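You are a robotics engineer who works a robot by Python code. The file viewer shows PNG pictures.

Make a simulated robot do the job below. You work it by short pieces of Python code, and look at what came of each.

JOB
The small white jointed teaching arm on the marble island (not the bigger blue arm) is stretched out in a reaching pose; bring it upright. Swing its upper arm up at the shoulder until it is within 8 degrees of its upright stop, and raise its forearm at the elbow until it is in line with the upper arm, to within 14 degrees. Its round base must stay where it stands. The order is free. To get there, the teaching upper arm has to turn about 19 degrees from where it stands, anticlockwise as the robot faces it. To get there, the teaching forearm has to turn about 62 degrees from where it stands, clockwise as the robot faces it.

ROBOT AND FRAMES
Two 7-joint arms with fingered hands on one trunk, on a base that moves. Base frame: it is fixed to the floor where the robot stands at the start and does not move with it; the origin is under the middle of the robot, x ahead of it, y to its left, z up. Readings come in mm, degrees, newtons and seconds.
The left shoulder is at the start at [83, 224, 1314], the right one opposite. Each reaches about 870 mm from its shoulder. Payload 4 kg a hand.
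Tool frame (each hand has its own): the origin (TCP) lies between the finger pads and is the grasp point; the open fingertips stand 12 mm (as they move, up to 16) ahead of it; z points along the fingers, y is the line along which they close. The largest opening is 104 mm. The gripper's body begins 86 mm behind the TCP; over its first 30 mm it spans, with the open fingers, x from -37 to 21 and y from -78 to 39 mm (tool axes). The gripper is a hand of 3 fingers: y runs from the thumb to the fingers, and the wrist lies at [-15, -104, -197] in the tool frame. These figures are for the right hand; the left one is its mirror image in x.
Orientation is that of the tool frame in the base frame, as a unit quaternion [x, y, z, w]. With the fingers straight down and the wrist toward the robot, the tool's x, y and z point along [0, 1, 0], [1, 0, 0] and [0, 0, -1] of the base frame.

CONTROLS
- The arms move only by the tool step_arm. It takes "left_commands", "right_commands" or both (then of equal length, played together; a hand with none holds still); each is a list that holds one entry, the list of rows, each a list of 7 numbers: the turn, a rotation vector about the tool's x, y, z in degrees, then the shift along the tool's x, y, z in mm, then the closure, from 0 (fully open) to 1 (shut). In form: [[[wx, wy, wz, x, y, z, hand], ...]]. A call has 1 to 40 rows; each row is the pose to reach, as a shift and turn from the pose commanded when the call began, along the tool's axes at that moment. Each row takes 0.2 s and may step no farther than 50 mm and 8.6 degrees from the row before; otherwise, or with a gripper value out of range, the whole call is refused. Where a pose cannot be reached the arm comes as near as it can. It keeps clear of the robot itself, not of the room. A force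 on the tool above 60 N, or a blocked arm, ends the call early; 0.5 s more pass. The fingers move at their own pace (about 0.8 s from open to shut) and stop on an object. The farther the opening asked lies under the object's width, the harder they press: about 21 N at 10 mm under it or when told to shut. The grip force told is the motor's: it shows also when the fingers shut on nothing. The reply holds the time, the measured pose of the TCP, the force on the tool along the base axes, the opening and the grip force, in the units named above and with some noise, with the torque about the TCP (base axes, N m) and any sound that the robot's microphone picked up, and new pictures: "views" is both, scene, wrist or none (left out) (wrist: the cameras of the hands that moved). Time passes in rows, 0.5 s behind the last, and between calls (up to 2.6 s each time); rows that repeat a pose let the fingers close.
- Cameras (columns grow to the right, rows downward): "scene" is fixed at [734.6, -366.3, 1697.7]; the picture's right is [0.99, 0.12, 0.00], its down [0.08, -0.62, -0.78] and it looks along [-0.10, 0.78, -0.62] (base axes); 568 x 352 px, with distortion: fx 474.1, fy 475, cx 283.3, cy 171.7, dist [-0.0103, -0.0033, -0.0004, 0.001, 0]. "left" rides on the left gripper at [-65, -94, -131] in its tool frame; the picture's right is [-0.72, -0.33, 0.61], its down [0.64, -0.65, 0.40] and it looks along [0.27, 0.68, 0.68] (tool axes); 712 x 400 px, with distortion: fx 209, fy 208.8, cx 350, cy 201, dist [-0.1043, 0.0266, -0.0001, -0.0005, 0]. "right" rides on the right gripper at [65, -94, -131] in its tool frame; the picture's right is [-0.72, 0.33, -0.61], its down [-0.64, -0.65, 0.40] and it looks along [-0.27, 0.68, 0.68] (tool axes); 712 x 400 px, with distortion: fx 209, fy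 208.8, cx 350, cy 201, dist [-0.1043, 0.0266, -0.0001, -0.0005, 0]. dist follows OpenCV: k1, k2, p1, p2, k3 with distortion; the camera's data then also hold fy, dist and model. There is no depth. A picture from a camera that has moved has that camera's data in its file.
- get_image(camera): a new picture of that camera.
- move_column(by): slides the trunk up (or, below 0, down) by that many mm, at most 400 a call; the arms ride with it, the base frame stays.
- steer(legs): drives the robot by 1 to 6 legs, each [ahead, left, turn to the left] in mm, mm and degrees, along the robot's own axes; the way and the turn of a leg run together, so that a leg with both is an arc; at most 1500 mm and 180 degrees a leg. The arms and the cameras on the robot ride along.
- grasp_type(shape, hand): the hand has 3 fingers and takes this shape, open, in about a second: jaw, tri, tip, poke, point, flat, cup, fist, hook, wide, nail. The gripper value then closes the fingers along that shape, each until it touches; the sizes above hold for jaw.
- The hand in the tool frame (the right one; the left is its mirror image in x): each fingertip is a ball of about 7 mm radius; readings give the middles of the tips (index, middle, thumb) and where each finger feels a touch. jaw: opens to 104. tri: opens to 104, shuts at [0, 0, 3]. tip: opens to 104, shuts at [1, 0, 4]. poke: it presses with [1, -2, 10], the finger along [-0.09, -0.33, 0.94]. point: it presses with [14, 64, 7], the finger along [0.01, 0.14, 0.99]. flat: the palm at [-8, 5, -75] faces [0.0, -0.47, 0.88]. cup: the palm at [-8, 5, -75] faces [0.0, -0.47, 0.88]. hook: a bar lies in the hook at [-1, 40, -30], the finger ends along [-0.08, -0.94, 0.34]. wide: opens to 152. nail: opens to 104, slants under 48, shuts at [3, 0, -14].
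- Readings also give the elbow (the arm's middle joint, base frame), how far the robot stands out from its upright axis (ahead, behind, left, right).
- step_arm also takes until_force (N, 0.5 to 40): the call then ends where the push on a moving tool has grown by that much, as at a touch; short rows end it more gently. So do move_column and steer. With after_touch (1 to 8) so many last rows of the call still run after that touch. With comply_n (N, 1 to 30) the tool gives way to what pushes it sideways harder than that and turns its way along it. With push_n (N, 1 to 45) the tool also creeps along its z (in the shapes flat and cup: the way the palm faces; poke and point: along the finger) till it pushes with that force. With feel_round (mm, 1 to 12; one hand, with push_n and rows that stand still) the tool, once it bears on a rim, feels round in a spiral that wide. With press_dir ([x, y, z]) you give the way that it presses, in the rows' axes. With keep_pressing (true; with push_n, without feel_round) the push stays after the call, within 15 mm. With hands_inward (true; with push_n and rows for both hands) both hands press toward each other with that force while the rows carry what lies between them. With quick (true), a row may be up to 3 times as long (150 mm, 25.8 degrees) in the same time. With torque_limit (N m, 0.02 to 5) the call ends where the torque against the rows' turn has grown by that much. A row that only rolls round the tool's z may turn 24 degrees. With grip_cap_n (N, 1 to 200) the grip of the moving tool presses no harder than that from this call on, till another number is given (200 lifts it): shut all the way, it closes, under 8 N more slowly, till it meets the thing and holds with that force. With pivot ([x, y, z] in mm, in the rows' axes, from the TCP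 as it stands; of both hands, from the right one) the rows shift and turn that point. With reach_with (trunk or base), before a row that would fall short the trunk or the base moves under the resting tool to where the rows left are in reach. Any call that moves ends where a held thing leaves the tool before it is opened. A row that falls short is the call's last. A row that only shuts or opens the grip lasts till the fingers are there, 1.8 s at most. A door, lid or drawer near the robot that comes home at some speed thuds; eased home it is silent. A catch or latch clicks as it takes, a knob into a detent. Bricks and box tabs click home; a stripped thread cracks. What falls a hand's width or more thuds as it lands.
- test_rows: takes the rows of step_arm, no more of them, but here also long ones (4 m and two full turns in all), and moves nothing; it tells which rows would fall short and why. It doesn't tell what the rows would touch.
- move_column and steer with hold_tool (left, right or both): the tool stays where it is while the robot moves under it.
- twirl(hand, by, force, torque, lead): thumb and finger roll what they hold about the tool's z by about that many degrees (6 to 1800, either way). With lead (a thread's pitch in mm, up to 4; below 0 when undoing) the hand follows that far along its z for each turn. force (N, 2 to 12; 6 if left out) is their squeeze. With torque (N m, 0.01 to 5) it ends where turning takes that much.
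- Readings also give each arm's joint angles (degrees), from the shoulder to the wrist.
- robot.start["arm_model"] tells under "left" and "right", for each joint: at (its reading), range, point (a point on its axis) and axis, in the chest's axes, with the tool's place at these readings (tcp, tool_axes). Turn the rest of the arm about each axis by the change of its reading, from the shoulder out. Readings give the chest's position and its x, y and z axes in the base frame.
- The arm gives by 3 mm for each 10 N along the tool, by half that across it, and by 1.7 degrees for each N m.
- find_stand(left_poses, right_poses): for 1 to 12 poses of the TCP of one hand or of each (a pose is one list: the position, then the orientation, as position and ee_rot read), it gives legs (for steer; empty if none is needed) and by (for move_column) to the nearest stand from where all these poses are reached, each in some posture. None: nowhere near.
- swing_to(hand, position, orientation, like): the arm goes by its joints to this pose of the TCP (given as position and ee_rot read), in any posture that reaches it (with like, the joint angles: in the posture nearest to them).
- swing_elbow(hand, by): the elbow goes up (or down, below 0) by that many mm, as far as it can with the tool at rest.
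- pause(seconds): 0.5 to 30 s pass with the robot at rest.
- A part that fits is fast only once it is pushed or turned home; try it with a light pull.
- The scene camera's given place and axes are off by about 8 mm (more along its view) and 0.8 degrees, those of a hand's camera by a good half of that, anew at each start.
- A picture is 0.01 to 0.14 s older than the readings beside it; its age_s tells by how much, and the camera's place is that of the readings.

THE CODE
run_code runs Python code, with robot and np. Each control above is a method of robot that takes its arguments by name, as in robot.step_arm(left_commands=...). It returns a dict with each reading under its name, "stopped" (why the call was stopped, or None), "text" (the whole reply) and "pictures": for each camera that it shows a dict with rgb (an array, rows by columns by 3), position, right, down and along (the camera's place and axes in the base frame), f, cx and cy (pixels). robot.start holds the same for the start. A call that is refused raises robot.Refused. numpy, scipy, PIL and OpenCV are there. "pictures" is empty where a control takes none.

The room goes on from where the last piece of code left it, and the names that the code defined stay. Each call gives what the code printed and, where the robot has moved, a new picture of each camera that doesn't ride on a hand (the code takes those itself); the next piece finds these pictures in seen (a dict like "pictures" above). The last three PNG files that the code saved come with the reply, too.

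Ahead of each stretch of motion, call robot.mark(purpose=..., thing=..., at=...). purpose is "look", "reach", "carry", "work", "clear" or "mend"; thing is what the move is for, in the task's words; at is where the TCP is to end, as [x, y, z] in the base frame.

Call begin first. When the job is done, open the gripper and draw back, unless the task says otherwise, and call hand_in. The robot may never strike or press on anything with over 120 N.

Request:
begin()

```text
The code runs in /workdir/runs/start0.
clock: 0.0
left_position: [494.0, 362.4, 1318.7]
left_ee_rot: [0.707, 0.707, -0.001, 0.0]
left_wrist_force: [0.5, -0.3, -0.4]
left_ft_torque: [0.01, -0.02, -0.02]
left_gripper_width: 103.9
left_grip_force: 0.0
left_shape: jaw
left_fingertips: [[-5.3, 58.8, 2.9], [10.9, 58.3, 4.5], [-0.1, -59.4, 1.9]]
left_joint angles: [37.0, 86.9, 2.2, 114.6, 84.3, -93.6, 34.4]
left_elbow: [174.3, 531.6, 1335.0]
right_position: [569.8, -57.9, 1349.7]
right_ee_rot: [0.707, 0.707, -0.001, 0.0]
right_wrist_force: [-0.8, 0.8, 0.7]
right_ft_torque: [-0.01, 0.01, 0.03]
right_gripper_width: 103.7
right_grip_force: 0.1
right_shape: jaw
right_fingertips: [[5.3, 57.9, 2.9], [-11.9, 59.2, 4.4], [-0.1, -59.4, 1.9]]
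right_joint angles: [95.7, 50.8, -52.6, 100.9, -106.5, 99.6, -113.5]
right_elbow: [367.8, -355.7, 1424.4]
trunk travel left (down, up): [-725.0, 215.0]
robot x, y, heading: [1.2, -1.1, -0.2]
stands out: [646.0, 340.0, 605.0, 424.0]
chest position: [3.6, 1.7, 1308.8]
chest axes: [[1.0, 0.0, -0.0025], [0.0, 1.0, -0.0012], [0.0025, 0.0012, 1.0]]
at 0 s; pictures: scene
```

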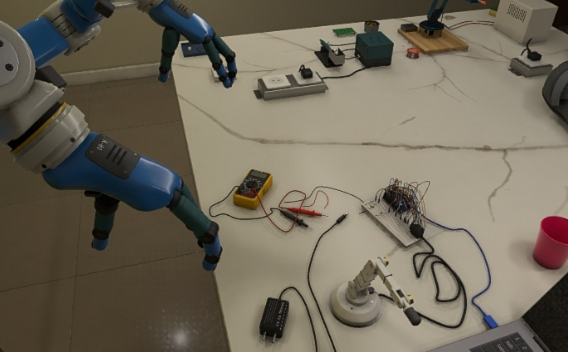

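```python
from PIL import Image
import cv2
print(robot.start.keys())
print(robot.start['arm_model'])
P={}
for c in ['scene','left','right']:
    r=robot.get_image(camera=c)
    p=r['pictures'][c]; P[c]=p
    print(c,{k:v for k,v in p.items() if k!='rgb'})
im=Image.fromarray(P['scene']['rgb'])
im.crop((300,220,460,352)).resize((1120,924),Image.BICUBIC).save('s_crop.png')
Image.fromarray(P['left']['rgb']).resize((1424,800),Image.BICUBIC).save('l.png')
Image.fromarray(P['right']['rgb']).resize((1424,800),Image.BICUBIC).save('r.png')
```

```text
dict_keys(['stopped', 'text', 'clock', 'left_position', 'left_ee_rot', 'left_wrist_force', 'left_ft_torque', 'left_gripper_width', 'left_grip_force', 'left_shape', 'left_fingertips', 'left_joint angles', 'left_elbow', 'right_position', 'right_ee_rot', 'right_wrist_force', 'right_ft_torque', 'right_gripper_width', 'right_grip_force', 'right_shape', 'right_fingertips', 'right_joint angles', 'right_elbow', 'trunk travel left (down, up)', 'robot x, y, heading', 'stands out', 'chest position', 'chest axes', 'pictures', 'arm_model'])
{'left': {'at': [37.04, 86.87, 2.18, 114.55, 84.29, -93.61, 34.44], 'range': [[-66.0, 170.0], [-23.0, 147.0], [-147.0, 147.0], [2.0, 144.0], [-164.0, 164.0], [-115.0, 115.0], [-172.0, 172.0]], 'point': [[66.8, 153.4, 1.2], [79.2, 222.1, 5.3], [99.3, 316.0, 6.7], [169.4, 529.8, 28.1], [248.0, 496.4, 92.0], [382.4, 373.5, 211.1], [415.7, 373.6, 167.3]], 'axis': [[0.0007, -0.955, -0.2967], [0.7968, -0.1787, 0.5773], [-0.2092, -0.9778, -0.0141], [0.5968, -0.1162, -0.7939], [-0.6177, 0.5649, -0.5471], [-0.4502, -0.8244, -0.3431], [-0.6046, -0.0013, 0.7965]], 'slides': [False, False, False, False, False, False, False], 'tcp': [487.6, 358.7, 14.2], 'tool_axes': [[-0.0004, 1.0, 0.0013], [1.0, 0.0004, 0.0035], [0.0035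, 0.0013, -1.0]]}, 'right': {'at': [95.67, 50.75, -52.59, 100.92, -106.53, 99.58, -113.46], 'range': [[-66.0, 170.0], [-23.0, 147.0], [-147.0, 147.0], [2.0, 144.0], [-164.0, 164.0], [-115.0, 115.0], [-172.0, 172.0]], 'point': [[66.8, -156.6, 0.8], [87.3, -219.9, 22.5], [166.9, -268.3, 45.9], [363.8, -356.6, 113.2], [412.0, -274.2, 160.8], [458.2, -77.5, 241.7], [491.5, -77.4, 197.9]], 'axis': [[-0.0007, -0.9557, 0.2943], [0.1011, -0.2929, -0.9508], [0.8286, -0.5041, 0.2434], [-0.4148, -0.261, 0.8717], [0.2121, 0.9039, 0.3715], [-0.7303, 0.3993, -0.5544], [0.6051, 0.0012, -0.7962]], 'slides': [False, False, False, False, False, False, False], 'tcp': [563.4, -62.1, 44.9], 'tool_axes': [[0.0003, 1.0, 0.0017], [1.0, -0.0003, 0.0041], [0.0041, 0.0017, -1.0]]}}
scene {'position': array([ 734.6, -366.3, 1697.7]), 'right': array([0.9924, 0.1229, 0.    ]), 'down': array([ 0.0763, -0.6161, -0.7839]), 'along': array([-0.0963,  0.778 , -0.6208]), 'f': 474.1, 'cx': 283.3, 'cy': 171.7, 'fy': 475.0, 'dist': array([-0.0103, -0.0033, -0.0004,  0.001 ,  0.    ]), 'model': 'radial', 'age_s': 0.041}
left {'position': array([ 400.5,  297. , 1450.1]), 'right': array([-0.3268, -0.7205, -0.6116]), 'down': array([-0.6545,  0.6393, -0.4035]), 'along': array([ 0.6816,  0.2685, -0.6806]), 'f': 209.0, 'cx': 350.0, 'cy': 201.0, 'fy': 208.8, 'dist': array([-1.043e-01,  2.660e-02, -1.000e-04, -5.000e-04,  0.000e+00]), 'model': 'radial', 'age_s': 0.028}
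right {'position': array([ 476.3,    5.6, 1481.8]), 'right': array([ 0.3264, -0.7186,  0.6141]), 'down': array([-0.6514, -0.6418, -0.4048]), 'along': array([ 0.685 , -0.268 , -0.6775]), 'f': 209.0, 'cx': 350.0, 'cy': 201.0, 'fy': 208.8, 'dist': array([-1.043e-01,  2.660e-02, -1.000e-04, -5.000e-04,  0.000e+00]), 'model': 'radial', 'age_s': 0.029}
at 0 s; pictures: s_crop.png, l.png, r.png
```

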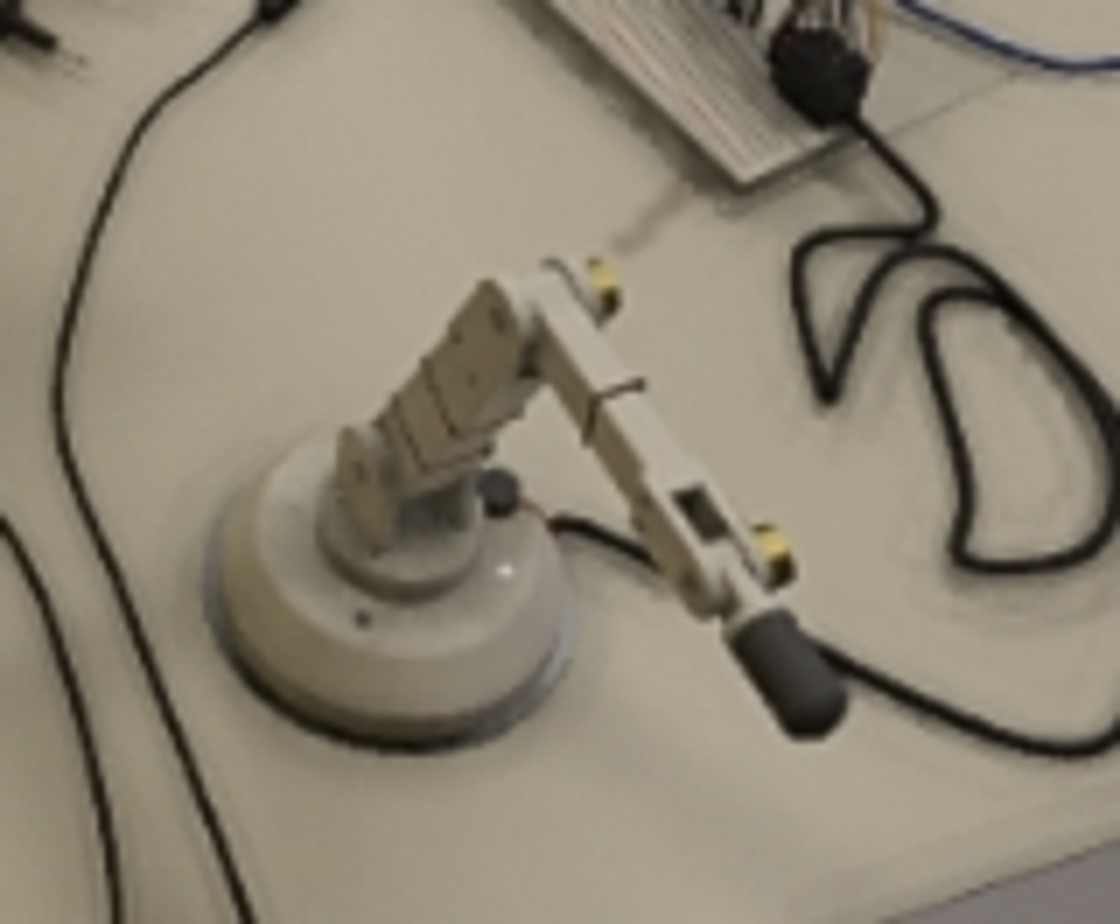

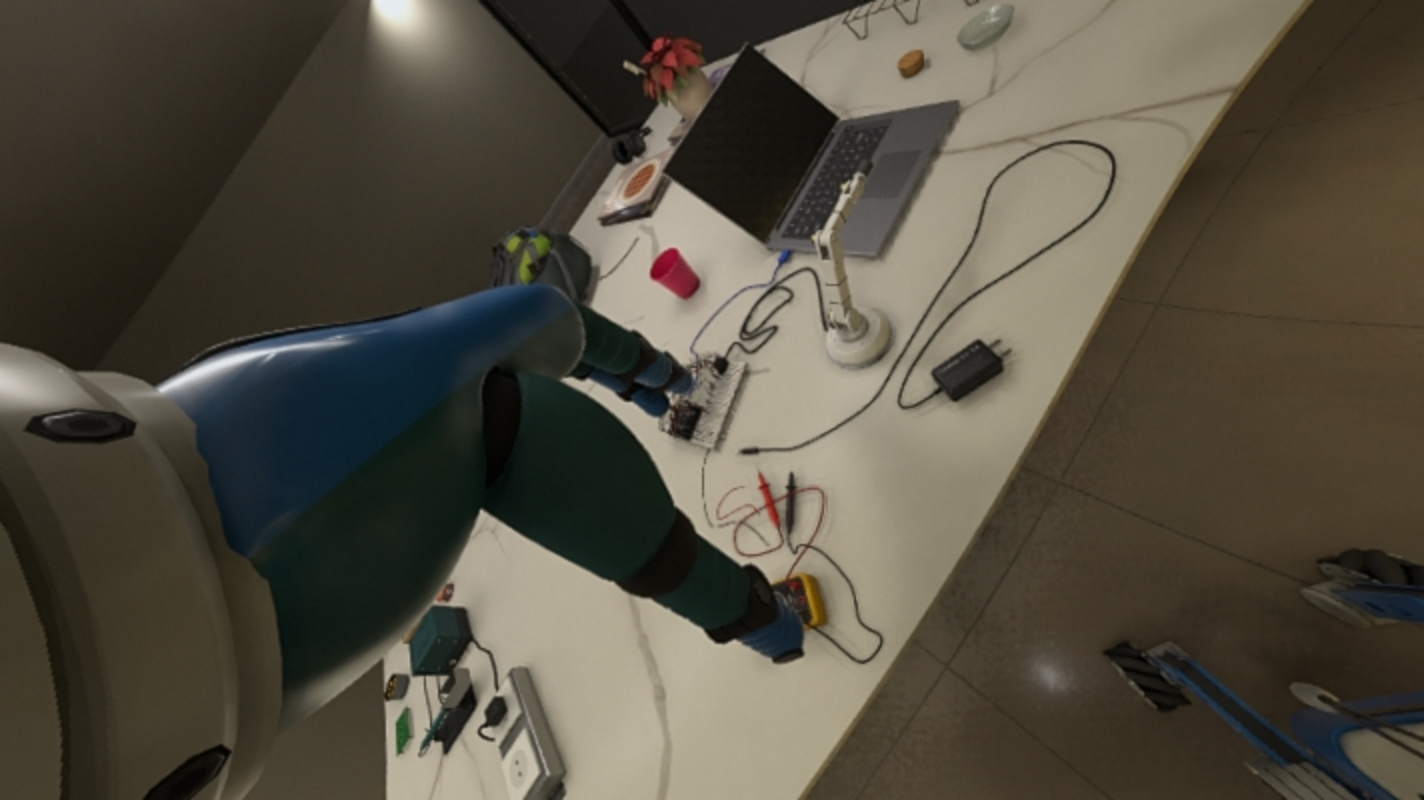

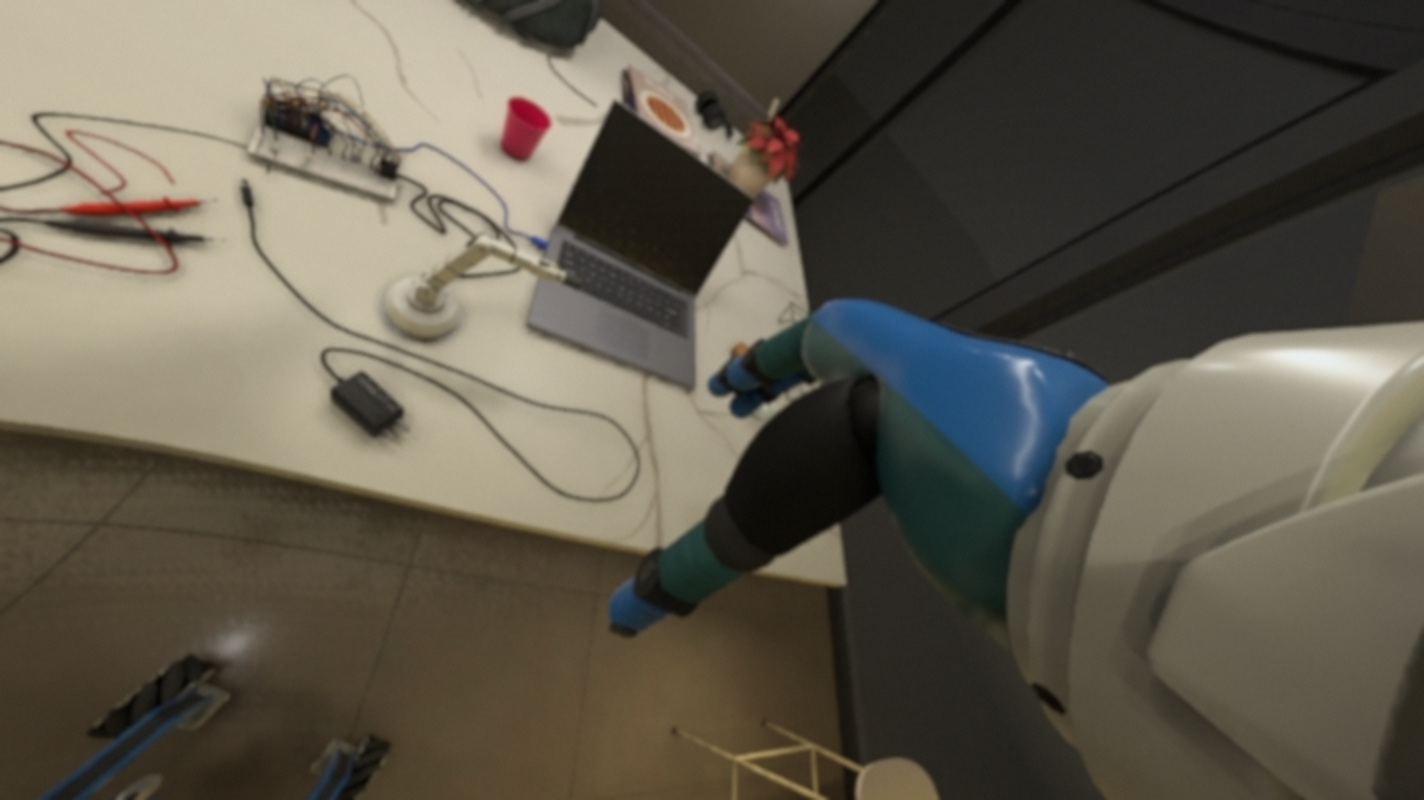

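```python
def crop(p,box,s,name,grid=False):
    im=Image.fromarray(p['rgb']).crop(box).resize(((box[2]-box[0])*s,(box[3]-box[1])*s),Image.BICUBIC)
    im.save(name); return im
def avg(c,n=6):
    ps=[robot.get_image(camera=c)['pictures'][c] for i in range(n)]
    p=dict(ps[-1]); p['rgb']=np.mean([q['rgb'].astype(float) for q in ps],0).round().astype(np.uint8); return p
for c in P: P[c]=avg(c)
crop(P['left'],(380,60,480,200),7,'l.png')
crop(P['right'],(180,100,310,190),9,'r.png')
crop(P['scene'],(320,240,440,340),10,'s.png')
```

```text
at 0 s; pictures: l.png, r.png, s.png
```

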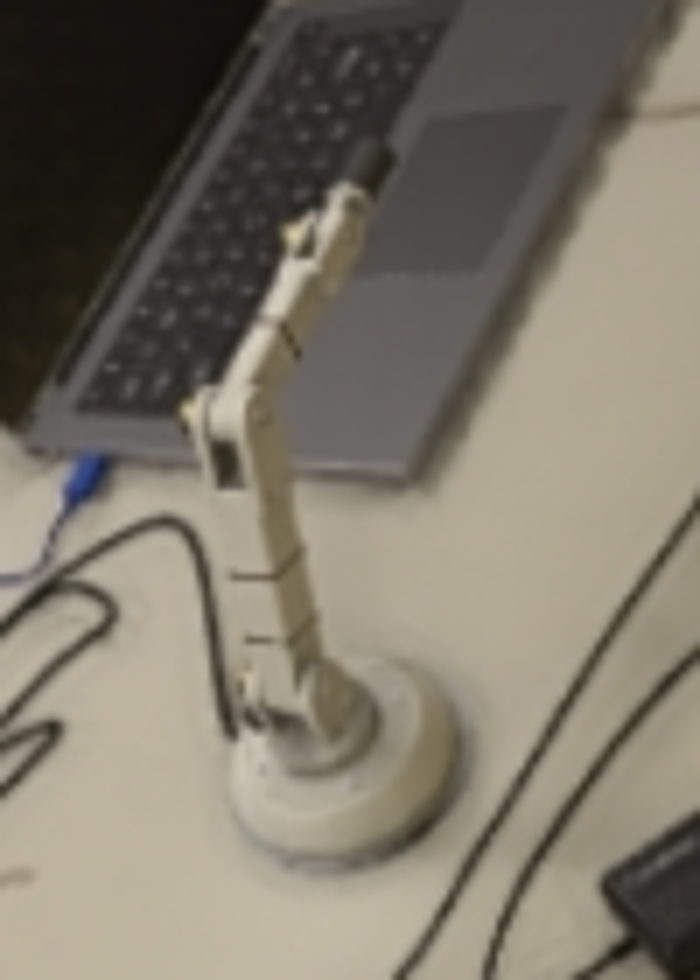

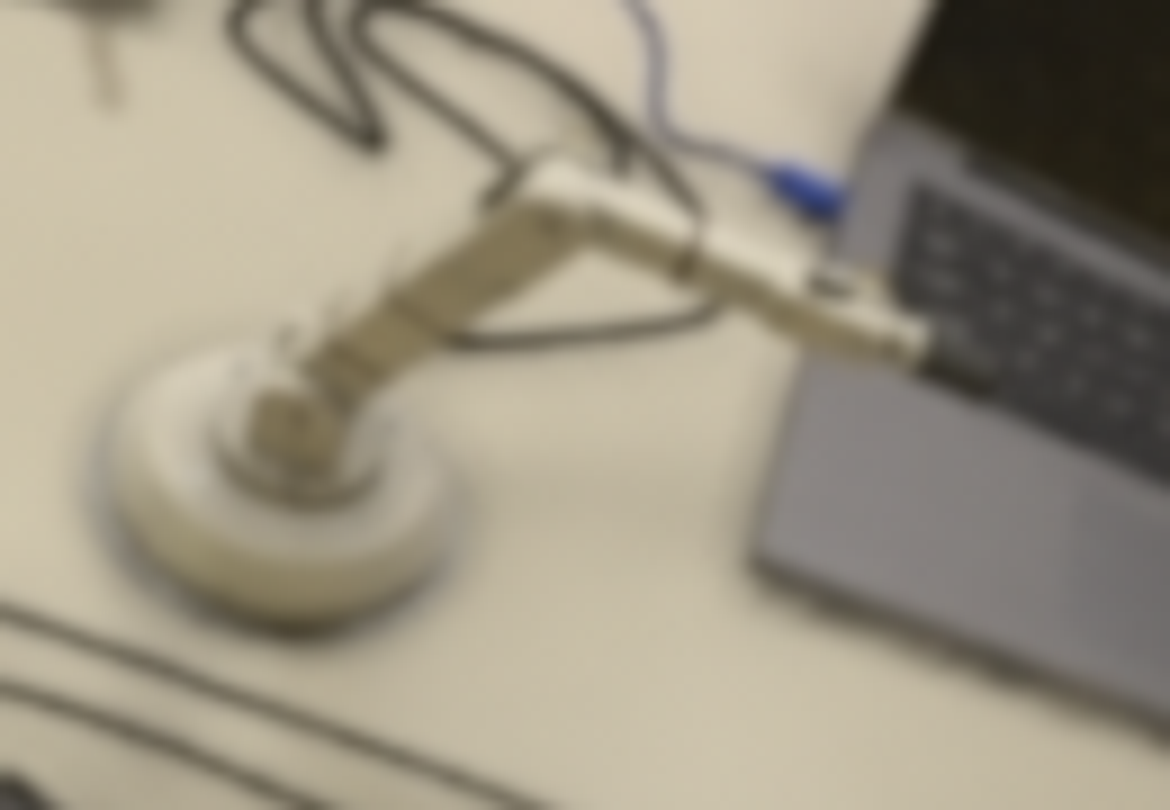

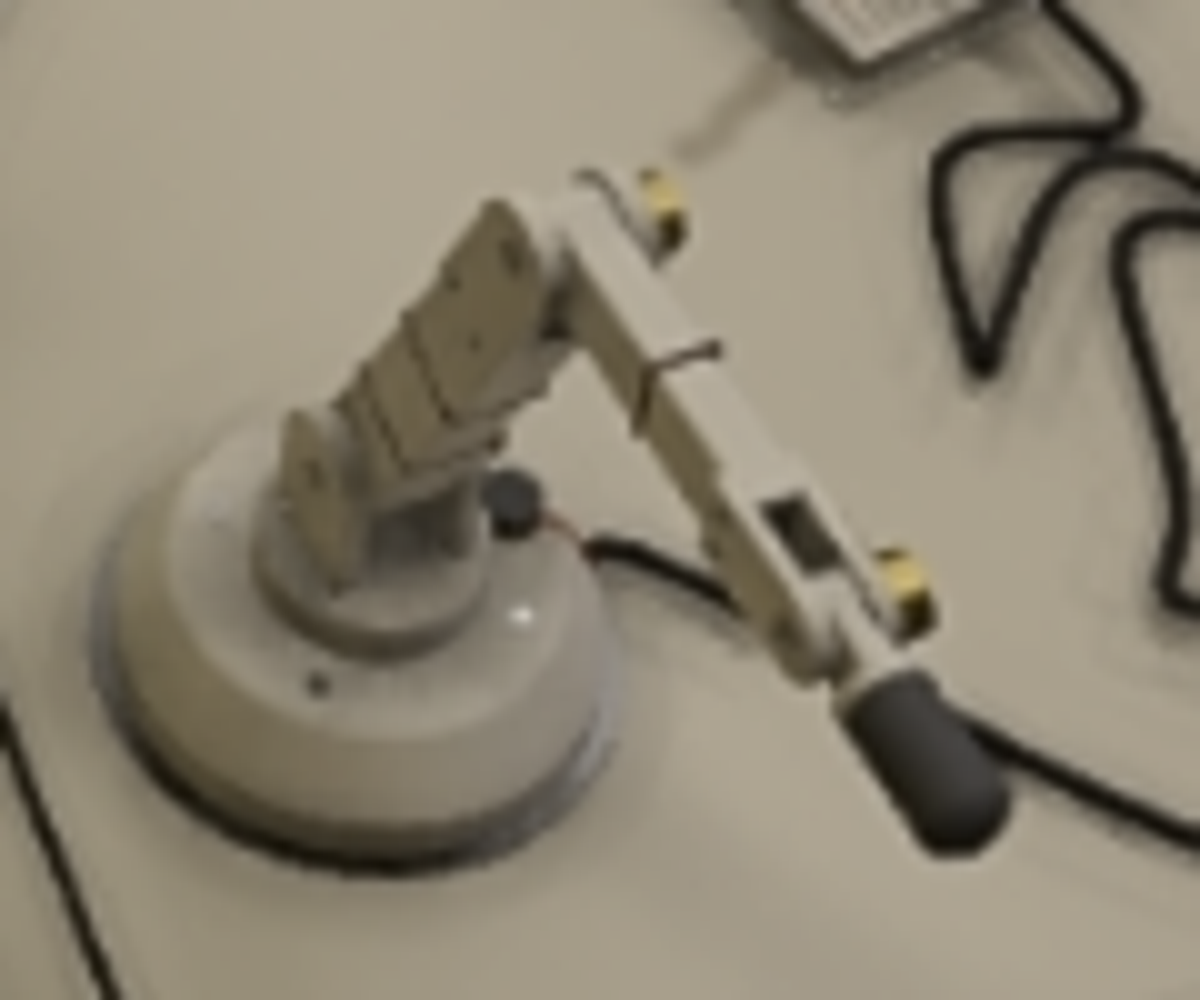

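```python
def ray(p,u,v):
    K=np.array([[p['f'],0,p['cx']],[0,p['fy'],p['cy']],[0,0,1.]])
    n=cv2.undistortPointsIter(np.array([[[u,v]]],float),K,np.array(p['dist'],float),None,None,(3,100,1e-9))[0,0]
    d=n[0]*np.array(p['right'])+n[1]*np.array(p['down'])+np.array(p['along'])
    return np.array(p['position'],float),d/np.linalg.norm(d)
def proj(p,X):
    X=np.atleast_2d(X)-p['position']
    c=np.stack([X@p['right'],X@p['down'],X@p['along']],1)
    K=np.array([[p['f'],0,p['cx']],[0,p['fy'],p['cy']],[0,0,1.]])
    return cv2.projectPoints(c,np.zeros(3),np.zeros(3),K,np.array(p['dist'],float))[0][:,0]
def tri(rs):
    A=np.zeros((3,3));b=np.zeros(3)
    for o,d in rs:
        M=np.eye(3)-np.outer(d,d);A+=M;b+=M@o
    X=np.linalg.solve(A,b)
    return X,[round(float(np.linalg.norm(np.cross(X-o,d))),1) for o,d in rs]
def uv(pt,o,s): return (o[0]+pt[0]/s-0.5,o[1]+pt[1]/s-0.5)
C={'scene':((320,240),10),'left':((380,60),7),'right':((180,100),9)}
obs={'sh':{'scene':(316,472),'left':(328,700),'right':(298,420)},
'el':{'scene':(512,257),'left':(260,412),'right':(552,222)},
'wr':{'scene':(795,640),'right':(893,345)},
'band':{'scene':(650,368),'left':(278,325),'right':(692,255)},
'ely':{'scene':(662,200),'left':(187,412)},
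'wry':{'scene':(905,585),'left':(292,235)},
'tip':{'scene':(965,820),'left':(378,148)},
'base':{'scene':(355,650),'left':(345,765),'right':(280,490)},
}
for k,o in obs.items():
    X,e=tri([ray(P[c],*uv(pt,*C[c])) for c,pt in o.items()])
    print(k,X.round(1),e)
```

```text
sh [799.  216.8 972. ] [7.7, 5.9, 6.4]
el [ 821.5  176.9 1086.1] [8.2, 6.5, 3.8]
wr [ 856.    91.9 1100.7] [4.3, 4.3]
band [ 842.   149.8 1092. ] [7.3, 7.3, 3.2]
ely [ 845.5  193.6 1085.9] [7.6, 7.6]
wry [ 880.   118.1 1086.4] [7.8, 7.8]
tip [ 884.5   74.4 1086.8] [6.6, 6.6]
base [812.6 223.5 913.2] [9.4, 6.0, 6.0]
at 0 s; pictures: none, as the robot has not moved
```

```python
crop(P['left'],(320,20,580,340),4,'l.png')
crop(P['right'],(0,20,370,270),4,'r.png')
crop(P['scene'],(0,0,568,352),3,'s.png')
```

```text
at 0 s; pictures: l.png, r.png, s.png
```

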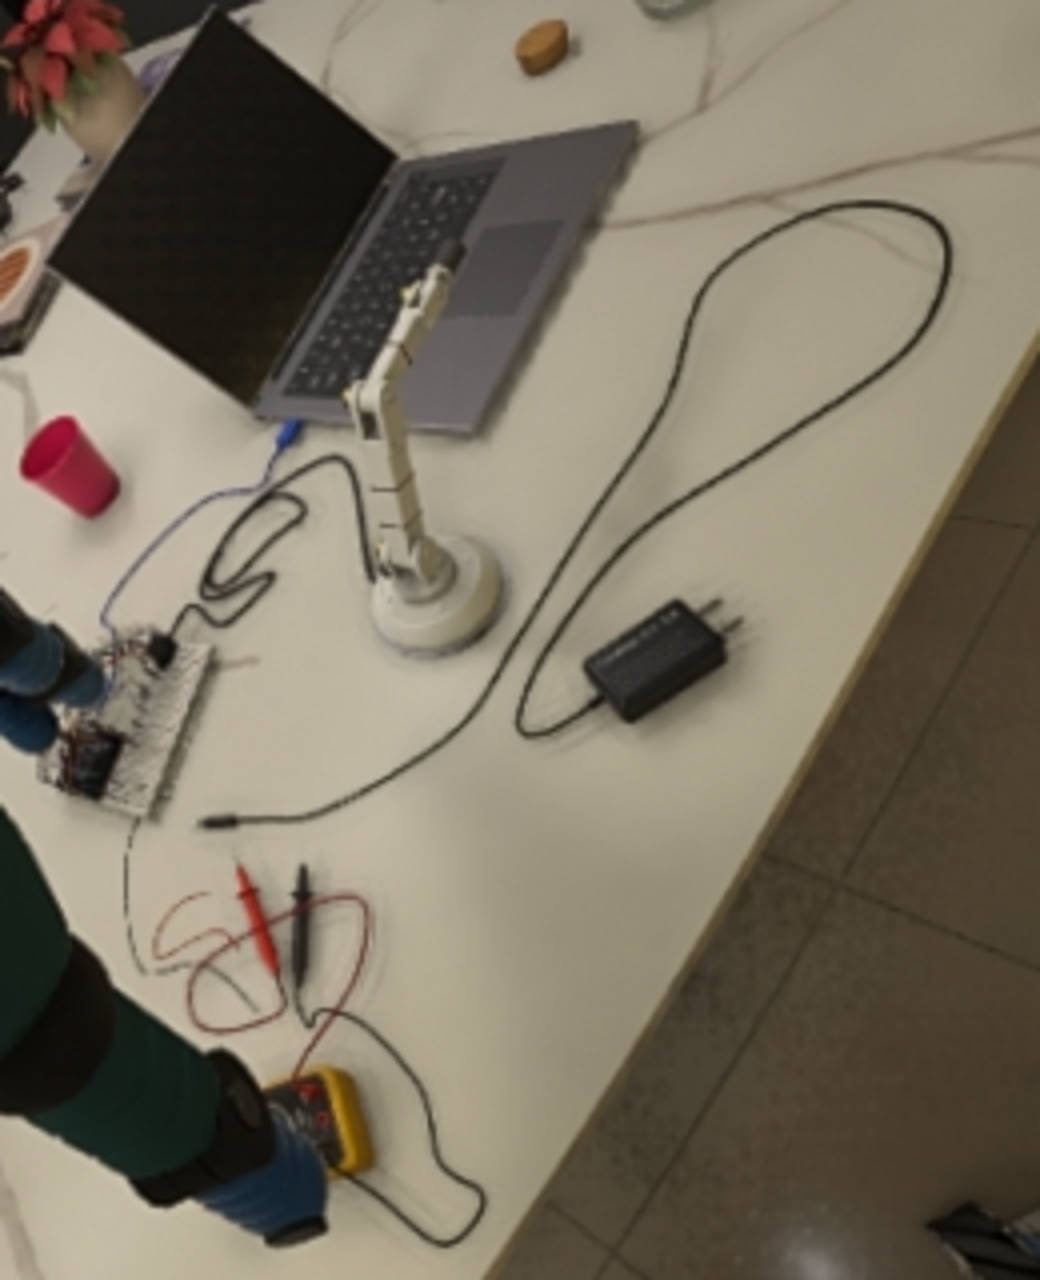

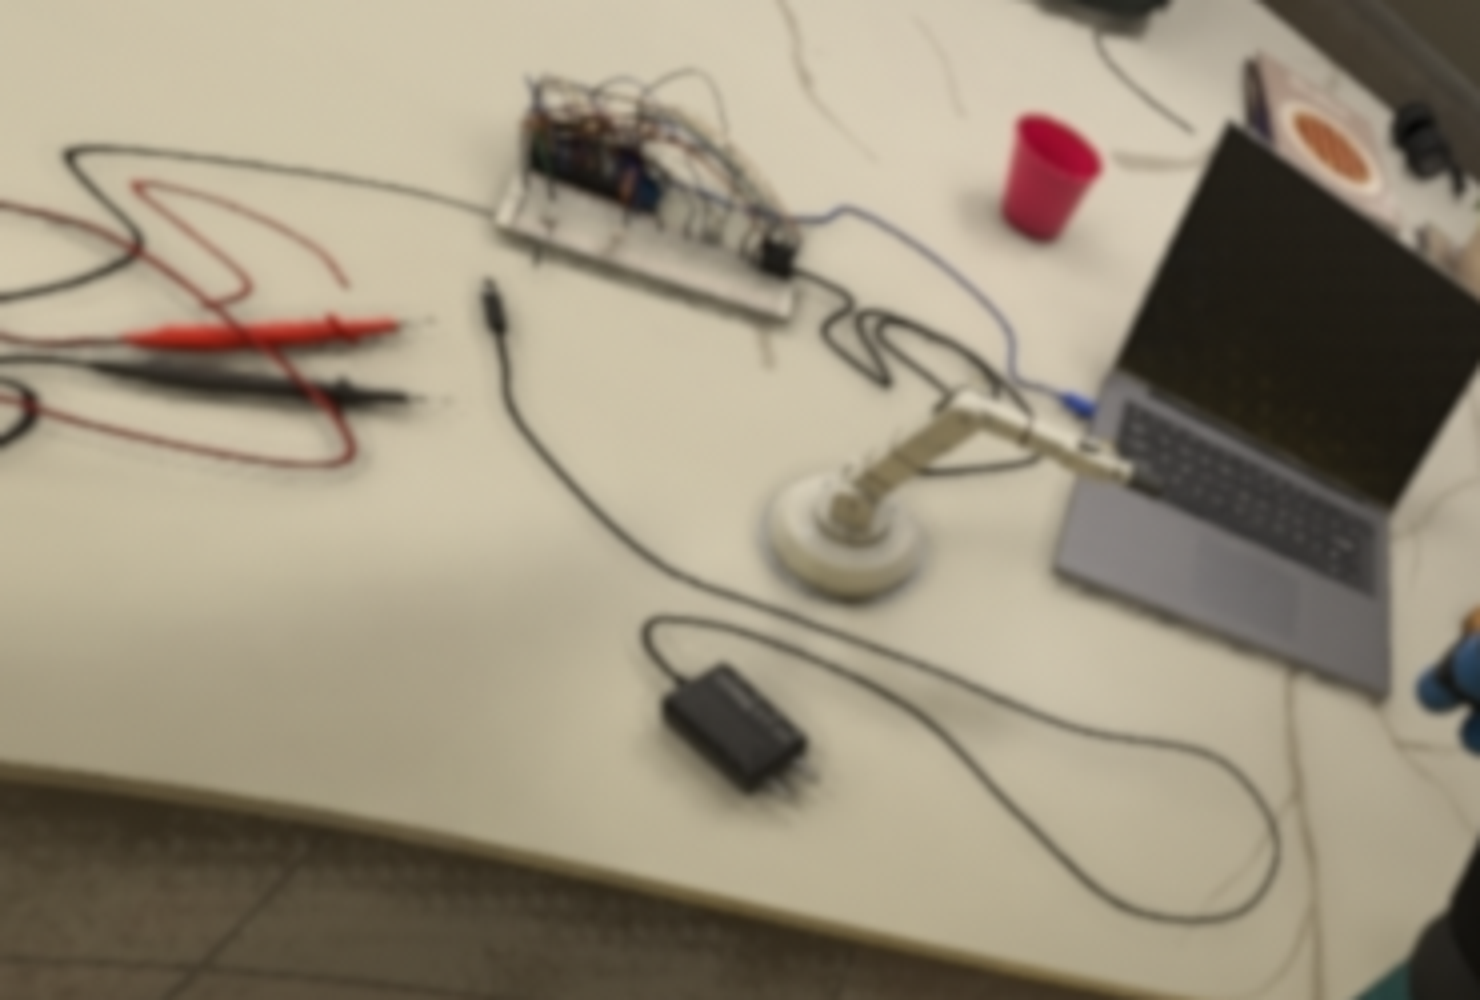

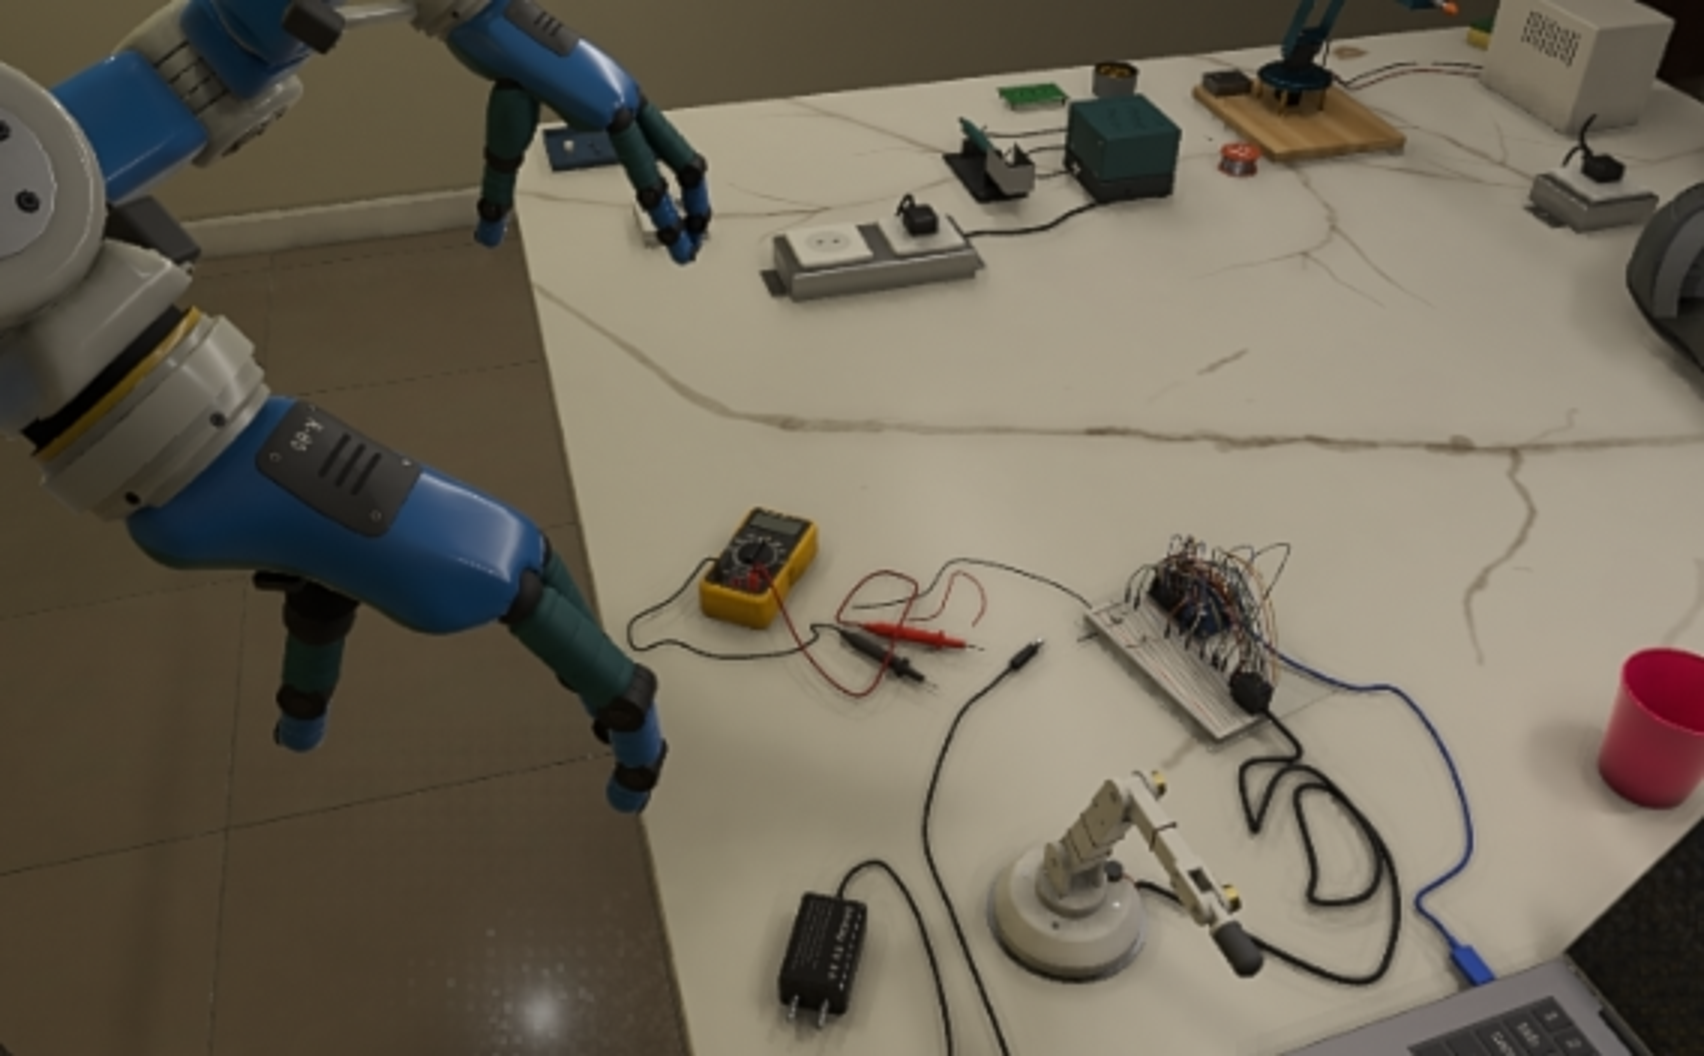

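```python
from scipy.optimize import least_squares
from scipy.spatial.transform import Rotation as Rot
C2={'scene':((0,0),3),'left':((320,20),4),'right':((0,20),4)}
f2={'red':{'scene':(966,645),'left':(240,868),'right':(400,326)},
'blk':{'scene':(922,680),'left':(304,866),'right':(408,399)},
'usb':{'scene':(1024,656),'left':(220,823),'right':(494,312)},
'V':{'scene':(1254,831),'left':(273,575),'right':(887,384)},
'blue':{'scene':(1470,965),'left':(289,434),'right':(1078,405)},
'chg':{'scene':(841,893),'left':(600,701),'right':(684,680)},
'bb':{'scene':(1217,741),'left':(213,648),'right':(788,314)},
'lapFL':{'left':(474,432),'right':(1056,568)},
'lapFR':{'left':(637,123),'right':(1385,697)},
'lapTL':{'left':(48,266),'right':(1230,122)},
'kink':{'scene':(946,563),'left':(146,972),'right':(68,155)},
'veinend':{'scene':(1480,664),'right':(877,160)},
}
OB={}
for k,o in f2.items(): OB[k]={c:uv(pt,*C2[c]) for c,pt in o.items()}
for k,o in obs.items():
    if k!='base': OB[k]={c:uv(pt,*C[c]) for c,pt in o.items()}
st=robot.start
def tipw(r,h,i): return np.array(r[h+'_position'])+Rot.from_quat(r[h+'_ee_rot']).apply(r[h+'_fingertips'][i])
known=[('scene',uv((300,733),*C2['scene']),tipw(st,'right',2)),('scene',uv((628,793),*C2['scene']),tipw(st,'right',1)),
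('scene',uv((489,235),*C2['scene']),tipw(st,'left',2)),('scene',uv((683,250),*C2['scene']),tipw(st,'left',0))]
for c,u,X in known: print(np.round(u,1),proj(P[c],X).round(1))
def adj(p,d):
    q=dict(p); R0=np.stack([p['right'],p['down'],p['along']],1)
    R=R0@Rot.from_rotvec(np.radians(d[3:])).as_matrix()
    q['position']=p['position']+R0@d[:3]; q['right'],q['down'],q['along']=R.T; return q
cams=['scene','left','right']; keys=list(OB)
X0=np.array([tri([ray(P[c],*u) for c,u in OB[k].items()])[0] for k in keys])
sig={'scene':np.array([4,4,7,.5,.5,.5]),'left':np.array([2.5,2.5,4,.3,.3,.3]),'right':np.array([2.5,2.5,4,.3,.3,.3])}
def res(x):
    Q={c:adj(P[c],x[6*i:6*i+6]) for i,c in enumerate(cams)}
    X=x[18:].reshape(-1,3); r=[]
    for i,c in enumerate(cams): r+=list(x[6*i:6*i+6]/sig[c])
    for k,Xk in zip(keys,X):
        for c,u in OB[k].items(): r+=list((proj(Q[c],Xk)[0]-u)/0.5)
    for c,u,Xk in known: r+=list((proj(Q[c],Xk)[0]-u)/1.5)
    return np.array(r)
s=least_squares(res,np.r_[np.zeros(18),X0.ravel()],loss='soft_l1')
D={c:s.x[6*i:6*i+6] for i,c in enumerate(cams)}
Q={c:adj(P[c],D[c]) for c in cams}
for c in cams: print(c,D[c].round(2))
XX=dict(zip(keys,s.x[18:].reshape(-1,3)))
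for k in keys: print(k,XX[k].round(1),{c:(proj(Q[c],XX[k])[0]-u).round(1).tolist() for c,u in OB[k].items()})
```

```text
[ 99.5 243.8] [[101.  238.2]]
[208.8 263.8] [[212.9 260. ]]
[162.5  77.8] [[164.9  72.9]]
[227.2  82.8] [[230.3  78.7]]
scene [  2.5   -6.27 -10.6    0.06   0.31  -0.26]
left [ 4.3  -0.44 14.09  0.06  0.11  0.24]
right [-0.88 -0.24 -4.93 -0.06 -0.43  0.05]
red [733.2 466.9 920.4] {'scene': [-0.0, 0.4], 'left': [0.0, -0.1], 'right': [-0.1, -0.2]}
blk [701.1 425.2 919.8] {'scene': [-0.1, -0.1], 'left': [0.0, 0.2], 'right': [0.2, -0.1]}
usb [779.6 465.6 915.5] {'scene': [-0.2, 0.3], 'left': [-0.1, 0.0], 'right': [0.1, -0.2]}
V [946.6 311.6 914. ] {'scene': [0.0, -0.3], 'left': [0.1, 0.4], 'right': [0.5, 0.2]}
blue [1073.1  213.5  918. ] {'scene': [-0.1, 0.1], 'left': [-0.2, 0.2], 'right': [0.4, -0.1]}
chg [663.2 209.8 926.1] {'scene': [-0.9, 1.0], 'left': [-1.2, -0.4], 'right': [-0.2, -0.3]}
bb [926.4 390.8 918.8] {'scene': [0.2, -0.3], 'left': [-0.1, -0.1], 'right': [-0.2, 1.1]}
lapFL [911.6 116.3 918.6] {'left': [-0.0, -0.0], 'right': [-0.0, 0.0]}
lapFR [1048.3 -177.6  926. ] {'left': [0.4, 0.2], 'right': [0.2, -0.5]}
lapTL [1236.8  272.2 1135.7] {'left': [-0.3, -0.1], 'right': [-0.1, 0.2]}
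kink [711.5 572.3 918. ] {'scene': [0.6, -0.3], 'left': [0.8, -0.1], 'right': [-0.1, 0.1]}
veinend [1144.8  508.6  911.2] {'scene': [-0.0, 0.1], 'right': [0.0, -0.1]}
sh [802.2 222.7 968.1] {'scene': [0.0, 0.1], 'left': [-0.1, -0.3], 'right': [-0.3, 0.1]}
el [ 825.4  183.  1081.2] {'scene': [0.1, -0.3], 'left': [0.0, 0.0], 'right': [0.0, 0.4]}
wr [ 866.4  102.7 1089.7] {'scene': [0.1, -0.1], 'right': [-0.0, 0.3]}
band [ 846.6  156.1 1086.7] {'scene': [-0.0, 0.1], 'left': [0.2, 0.1], 'right': [0.0, -0.6]}
ely [ 851.2  197.8 1082.3] {'scene': [0.1, -0.1], 'left': [0.2, 0.0]}
wry [ 886.6  122.3 1080.9] {'scene': [0.1, -0.2], 'left': [0.4, 0.1]}
tip [ 891.7   78.9 1080.7] {'scene': [-0.0, 0.0], 'left': [-0.1, -0.0]}
at 0 s; pictures: none, as the robot has not moved
```

```python
def onz(p,u,z):
    o,d=ray(p,*u); return o+d*(z-o[2])/d[2]
zt=912
print('edge',[onz(Q['scene'],uv(pt,*C2['scene']),zt).round(0) for pt in [(520,215),(600,610),(690,1050)]])
print('edgeL',[onz(Q['left'],uv(pt,*C2['left']),zt).round(0) for pt in [(483,1278),(1038,328)]])
print('wheel',onz(Q['left'],(555,327),50).round(0),onz(Q['right'],(100,330),50).round(0),onz(Q['right'],(190,372),50).round(0))
# overlay circles
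def overlay(p,box,s,curves,name):
    im=np.array(Image.fromarray(p['rgb']).crop(box).resize(((box[2]-box[0])*s,(box[3]-box[1])*s),Image.BICUBIC))
    for cv_,col in curves:
        q=((proj(p,np.array(cv_,float))+0.5-np.array(box[:2]))*s)
        if len(q)==1: cv2.circle(im,tuple(int(t) for t in q[0]),4,col,-1)
        else: cv2.polylines(im,[q.astype(np.int32)],False,col,1,cv2.LINE_AA)
    Image.fromarray(im).save(name)
def circ(c,r,z): 
    t=np.linspace(0,2*np.pi,60); return np.c_[c[0]+r*np.cos(t),c[1]+r*np.sin(t),np.full(60,z)]
B=np.array([814.,229.])
cur=[(circ(B,51,912),(255,0,0)),(circ(B,37,940),(0,255,0)),(circ(B,22,950),(0,0,255))]
overlay(Q['scene'],(320,240,440,340),10,cur,'s.png')
overlay(Q['left'],(380,120,480,200),10,cur,'l.png')
overlay(Q['right'],(180,100,310,190),9,cur,'r.png')
for h in ['left','right']:
    print(h,[ (proj(P[h],tipw(st,h,i))[0]*2).round(0) for i in range(3)],[ (proj(Q[h],tipw(st,h,i))[0]*2).round(0) for i in range(3)])
```

```text
edge [array([ 143., 1173.,  912.]), array([428., 480., 912.]), array([586.,  96., 912.])]
edgeL [array([439., 461., 912.]), array([ 679., -115.,  912.])]
wheel [308. 223.  50.] [307. 214.  50.] [ 299. -207.   50.]
left [array([678., 388.]), array([659., 410.]), array([772., 627.])] [array([667., 389.]), array([646., 412.]), array([765., 654.])]
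right [array([716., 389.]), array([739., 410.]), array([622., 626.])] [array([721., 389.]), array([743., 410.]), array([630., 619.])]
at 0 s; pictures: s.png, l.png, r.png
```

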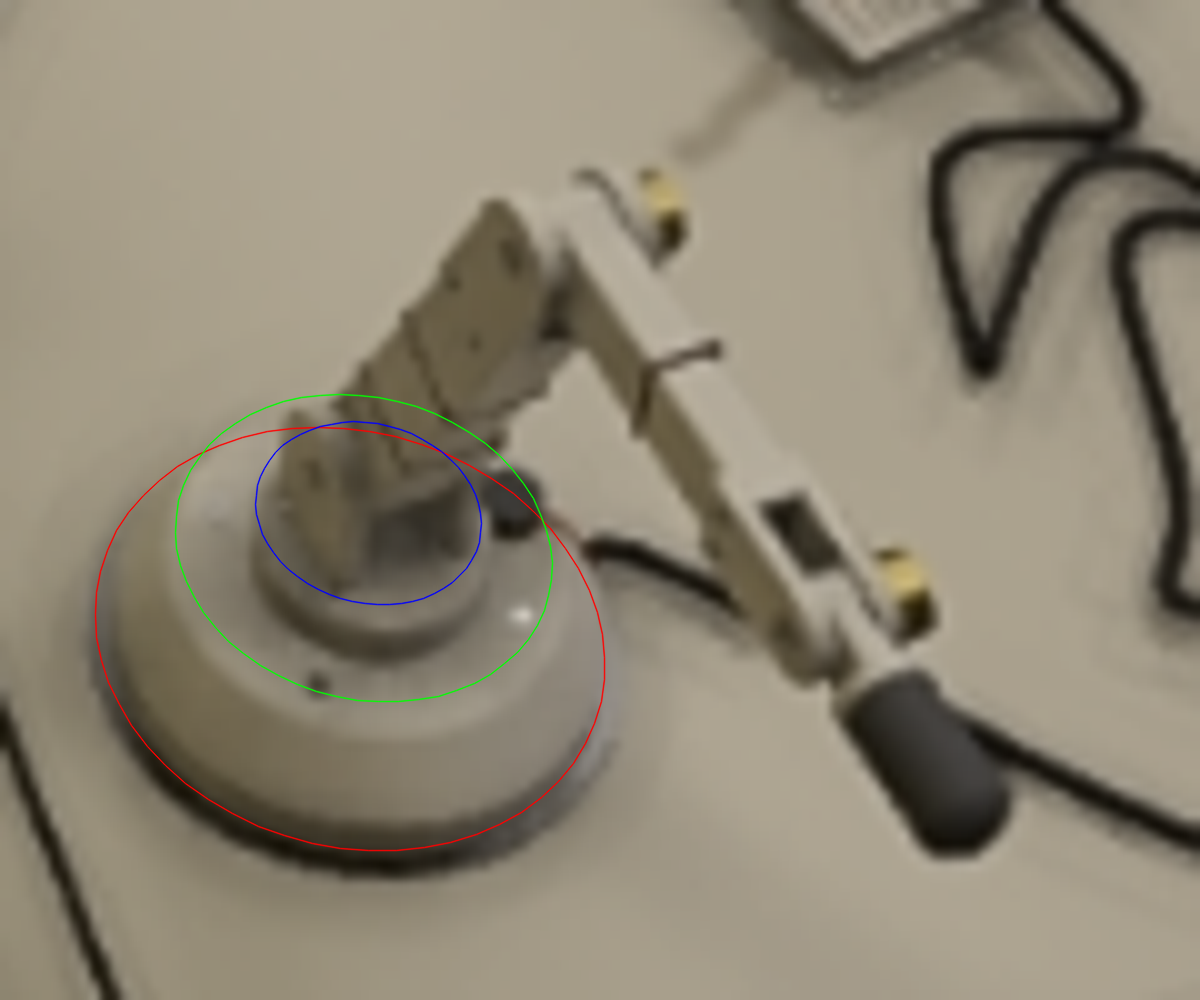

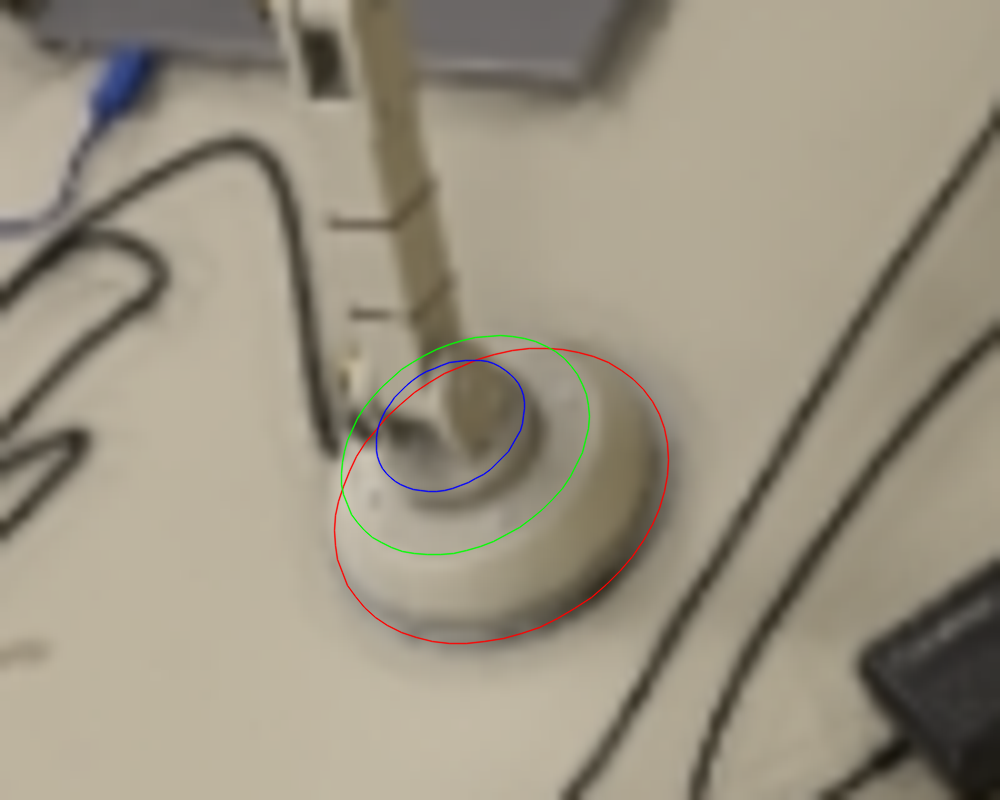

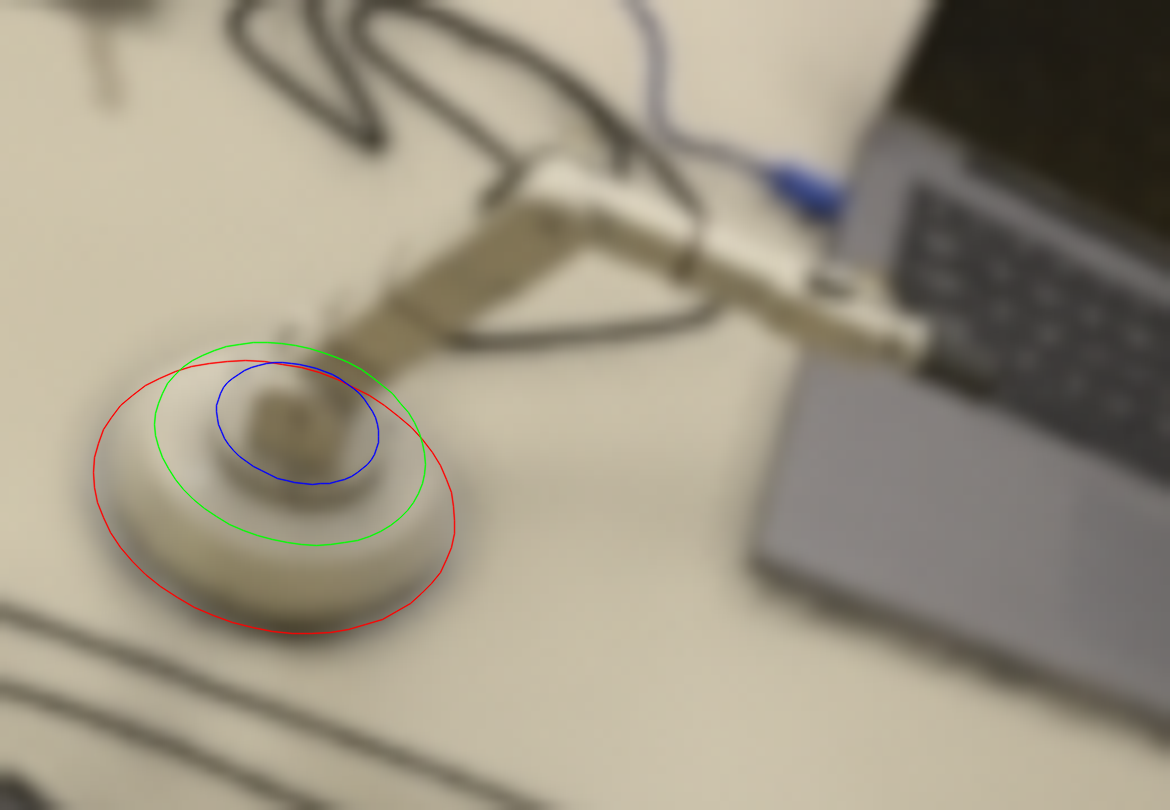

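```python
def ball(p,X,r=7):
    d=X-p['position']; d/=np.linalg.norm(d); a=np.cross(d,[0,0,1.]); a/=np.linalg.norm(a); b=np.cross(d,a)
    t=np.linspace(0,2*np.pi,40); return X+r*(np.outer(np.cos(t),a)+np.outer(np.sin(t),b))
overlay(P['left'],(290,160,430,350),6,[(ball(P['left'],tipw(st,'left',i)),(255,0,0)) for i in range(3)],'l.png')
overlay(P['right'],(280,160,420,350),6,[(ball(P['right'],tipw(st,'right',i)),(255,0,0)) for i in range(3)],'r.png')
overlay(P['scene'],(70,50,250,290),5,[(ball(P['scene'],tipw(st,h,i)),(255,0,0)) for i in range(3) for h in ['left','right']]+[(ball(Q['scene'],tipw(st,h,i)),(0,255,0)) for i in range(3) for h in ['left','right']],'s.png')
```

```text
at 0 s; pictures: l.png, r.png, s.png
```

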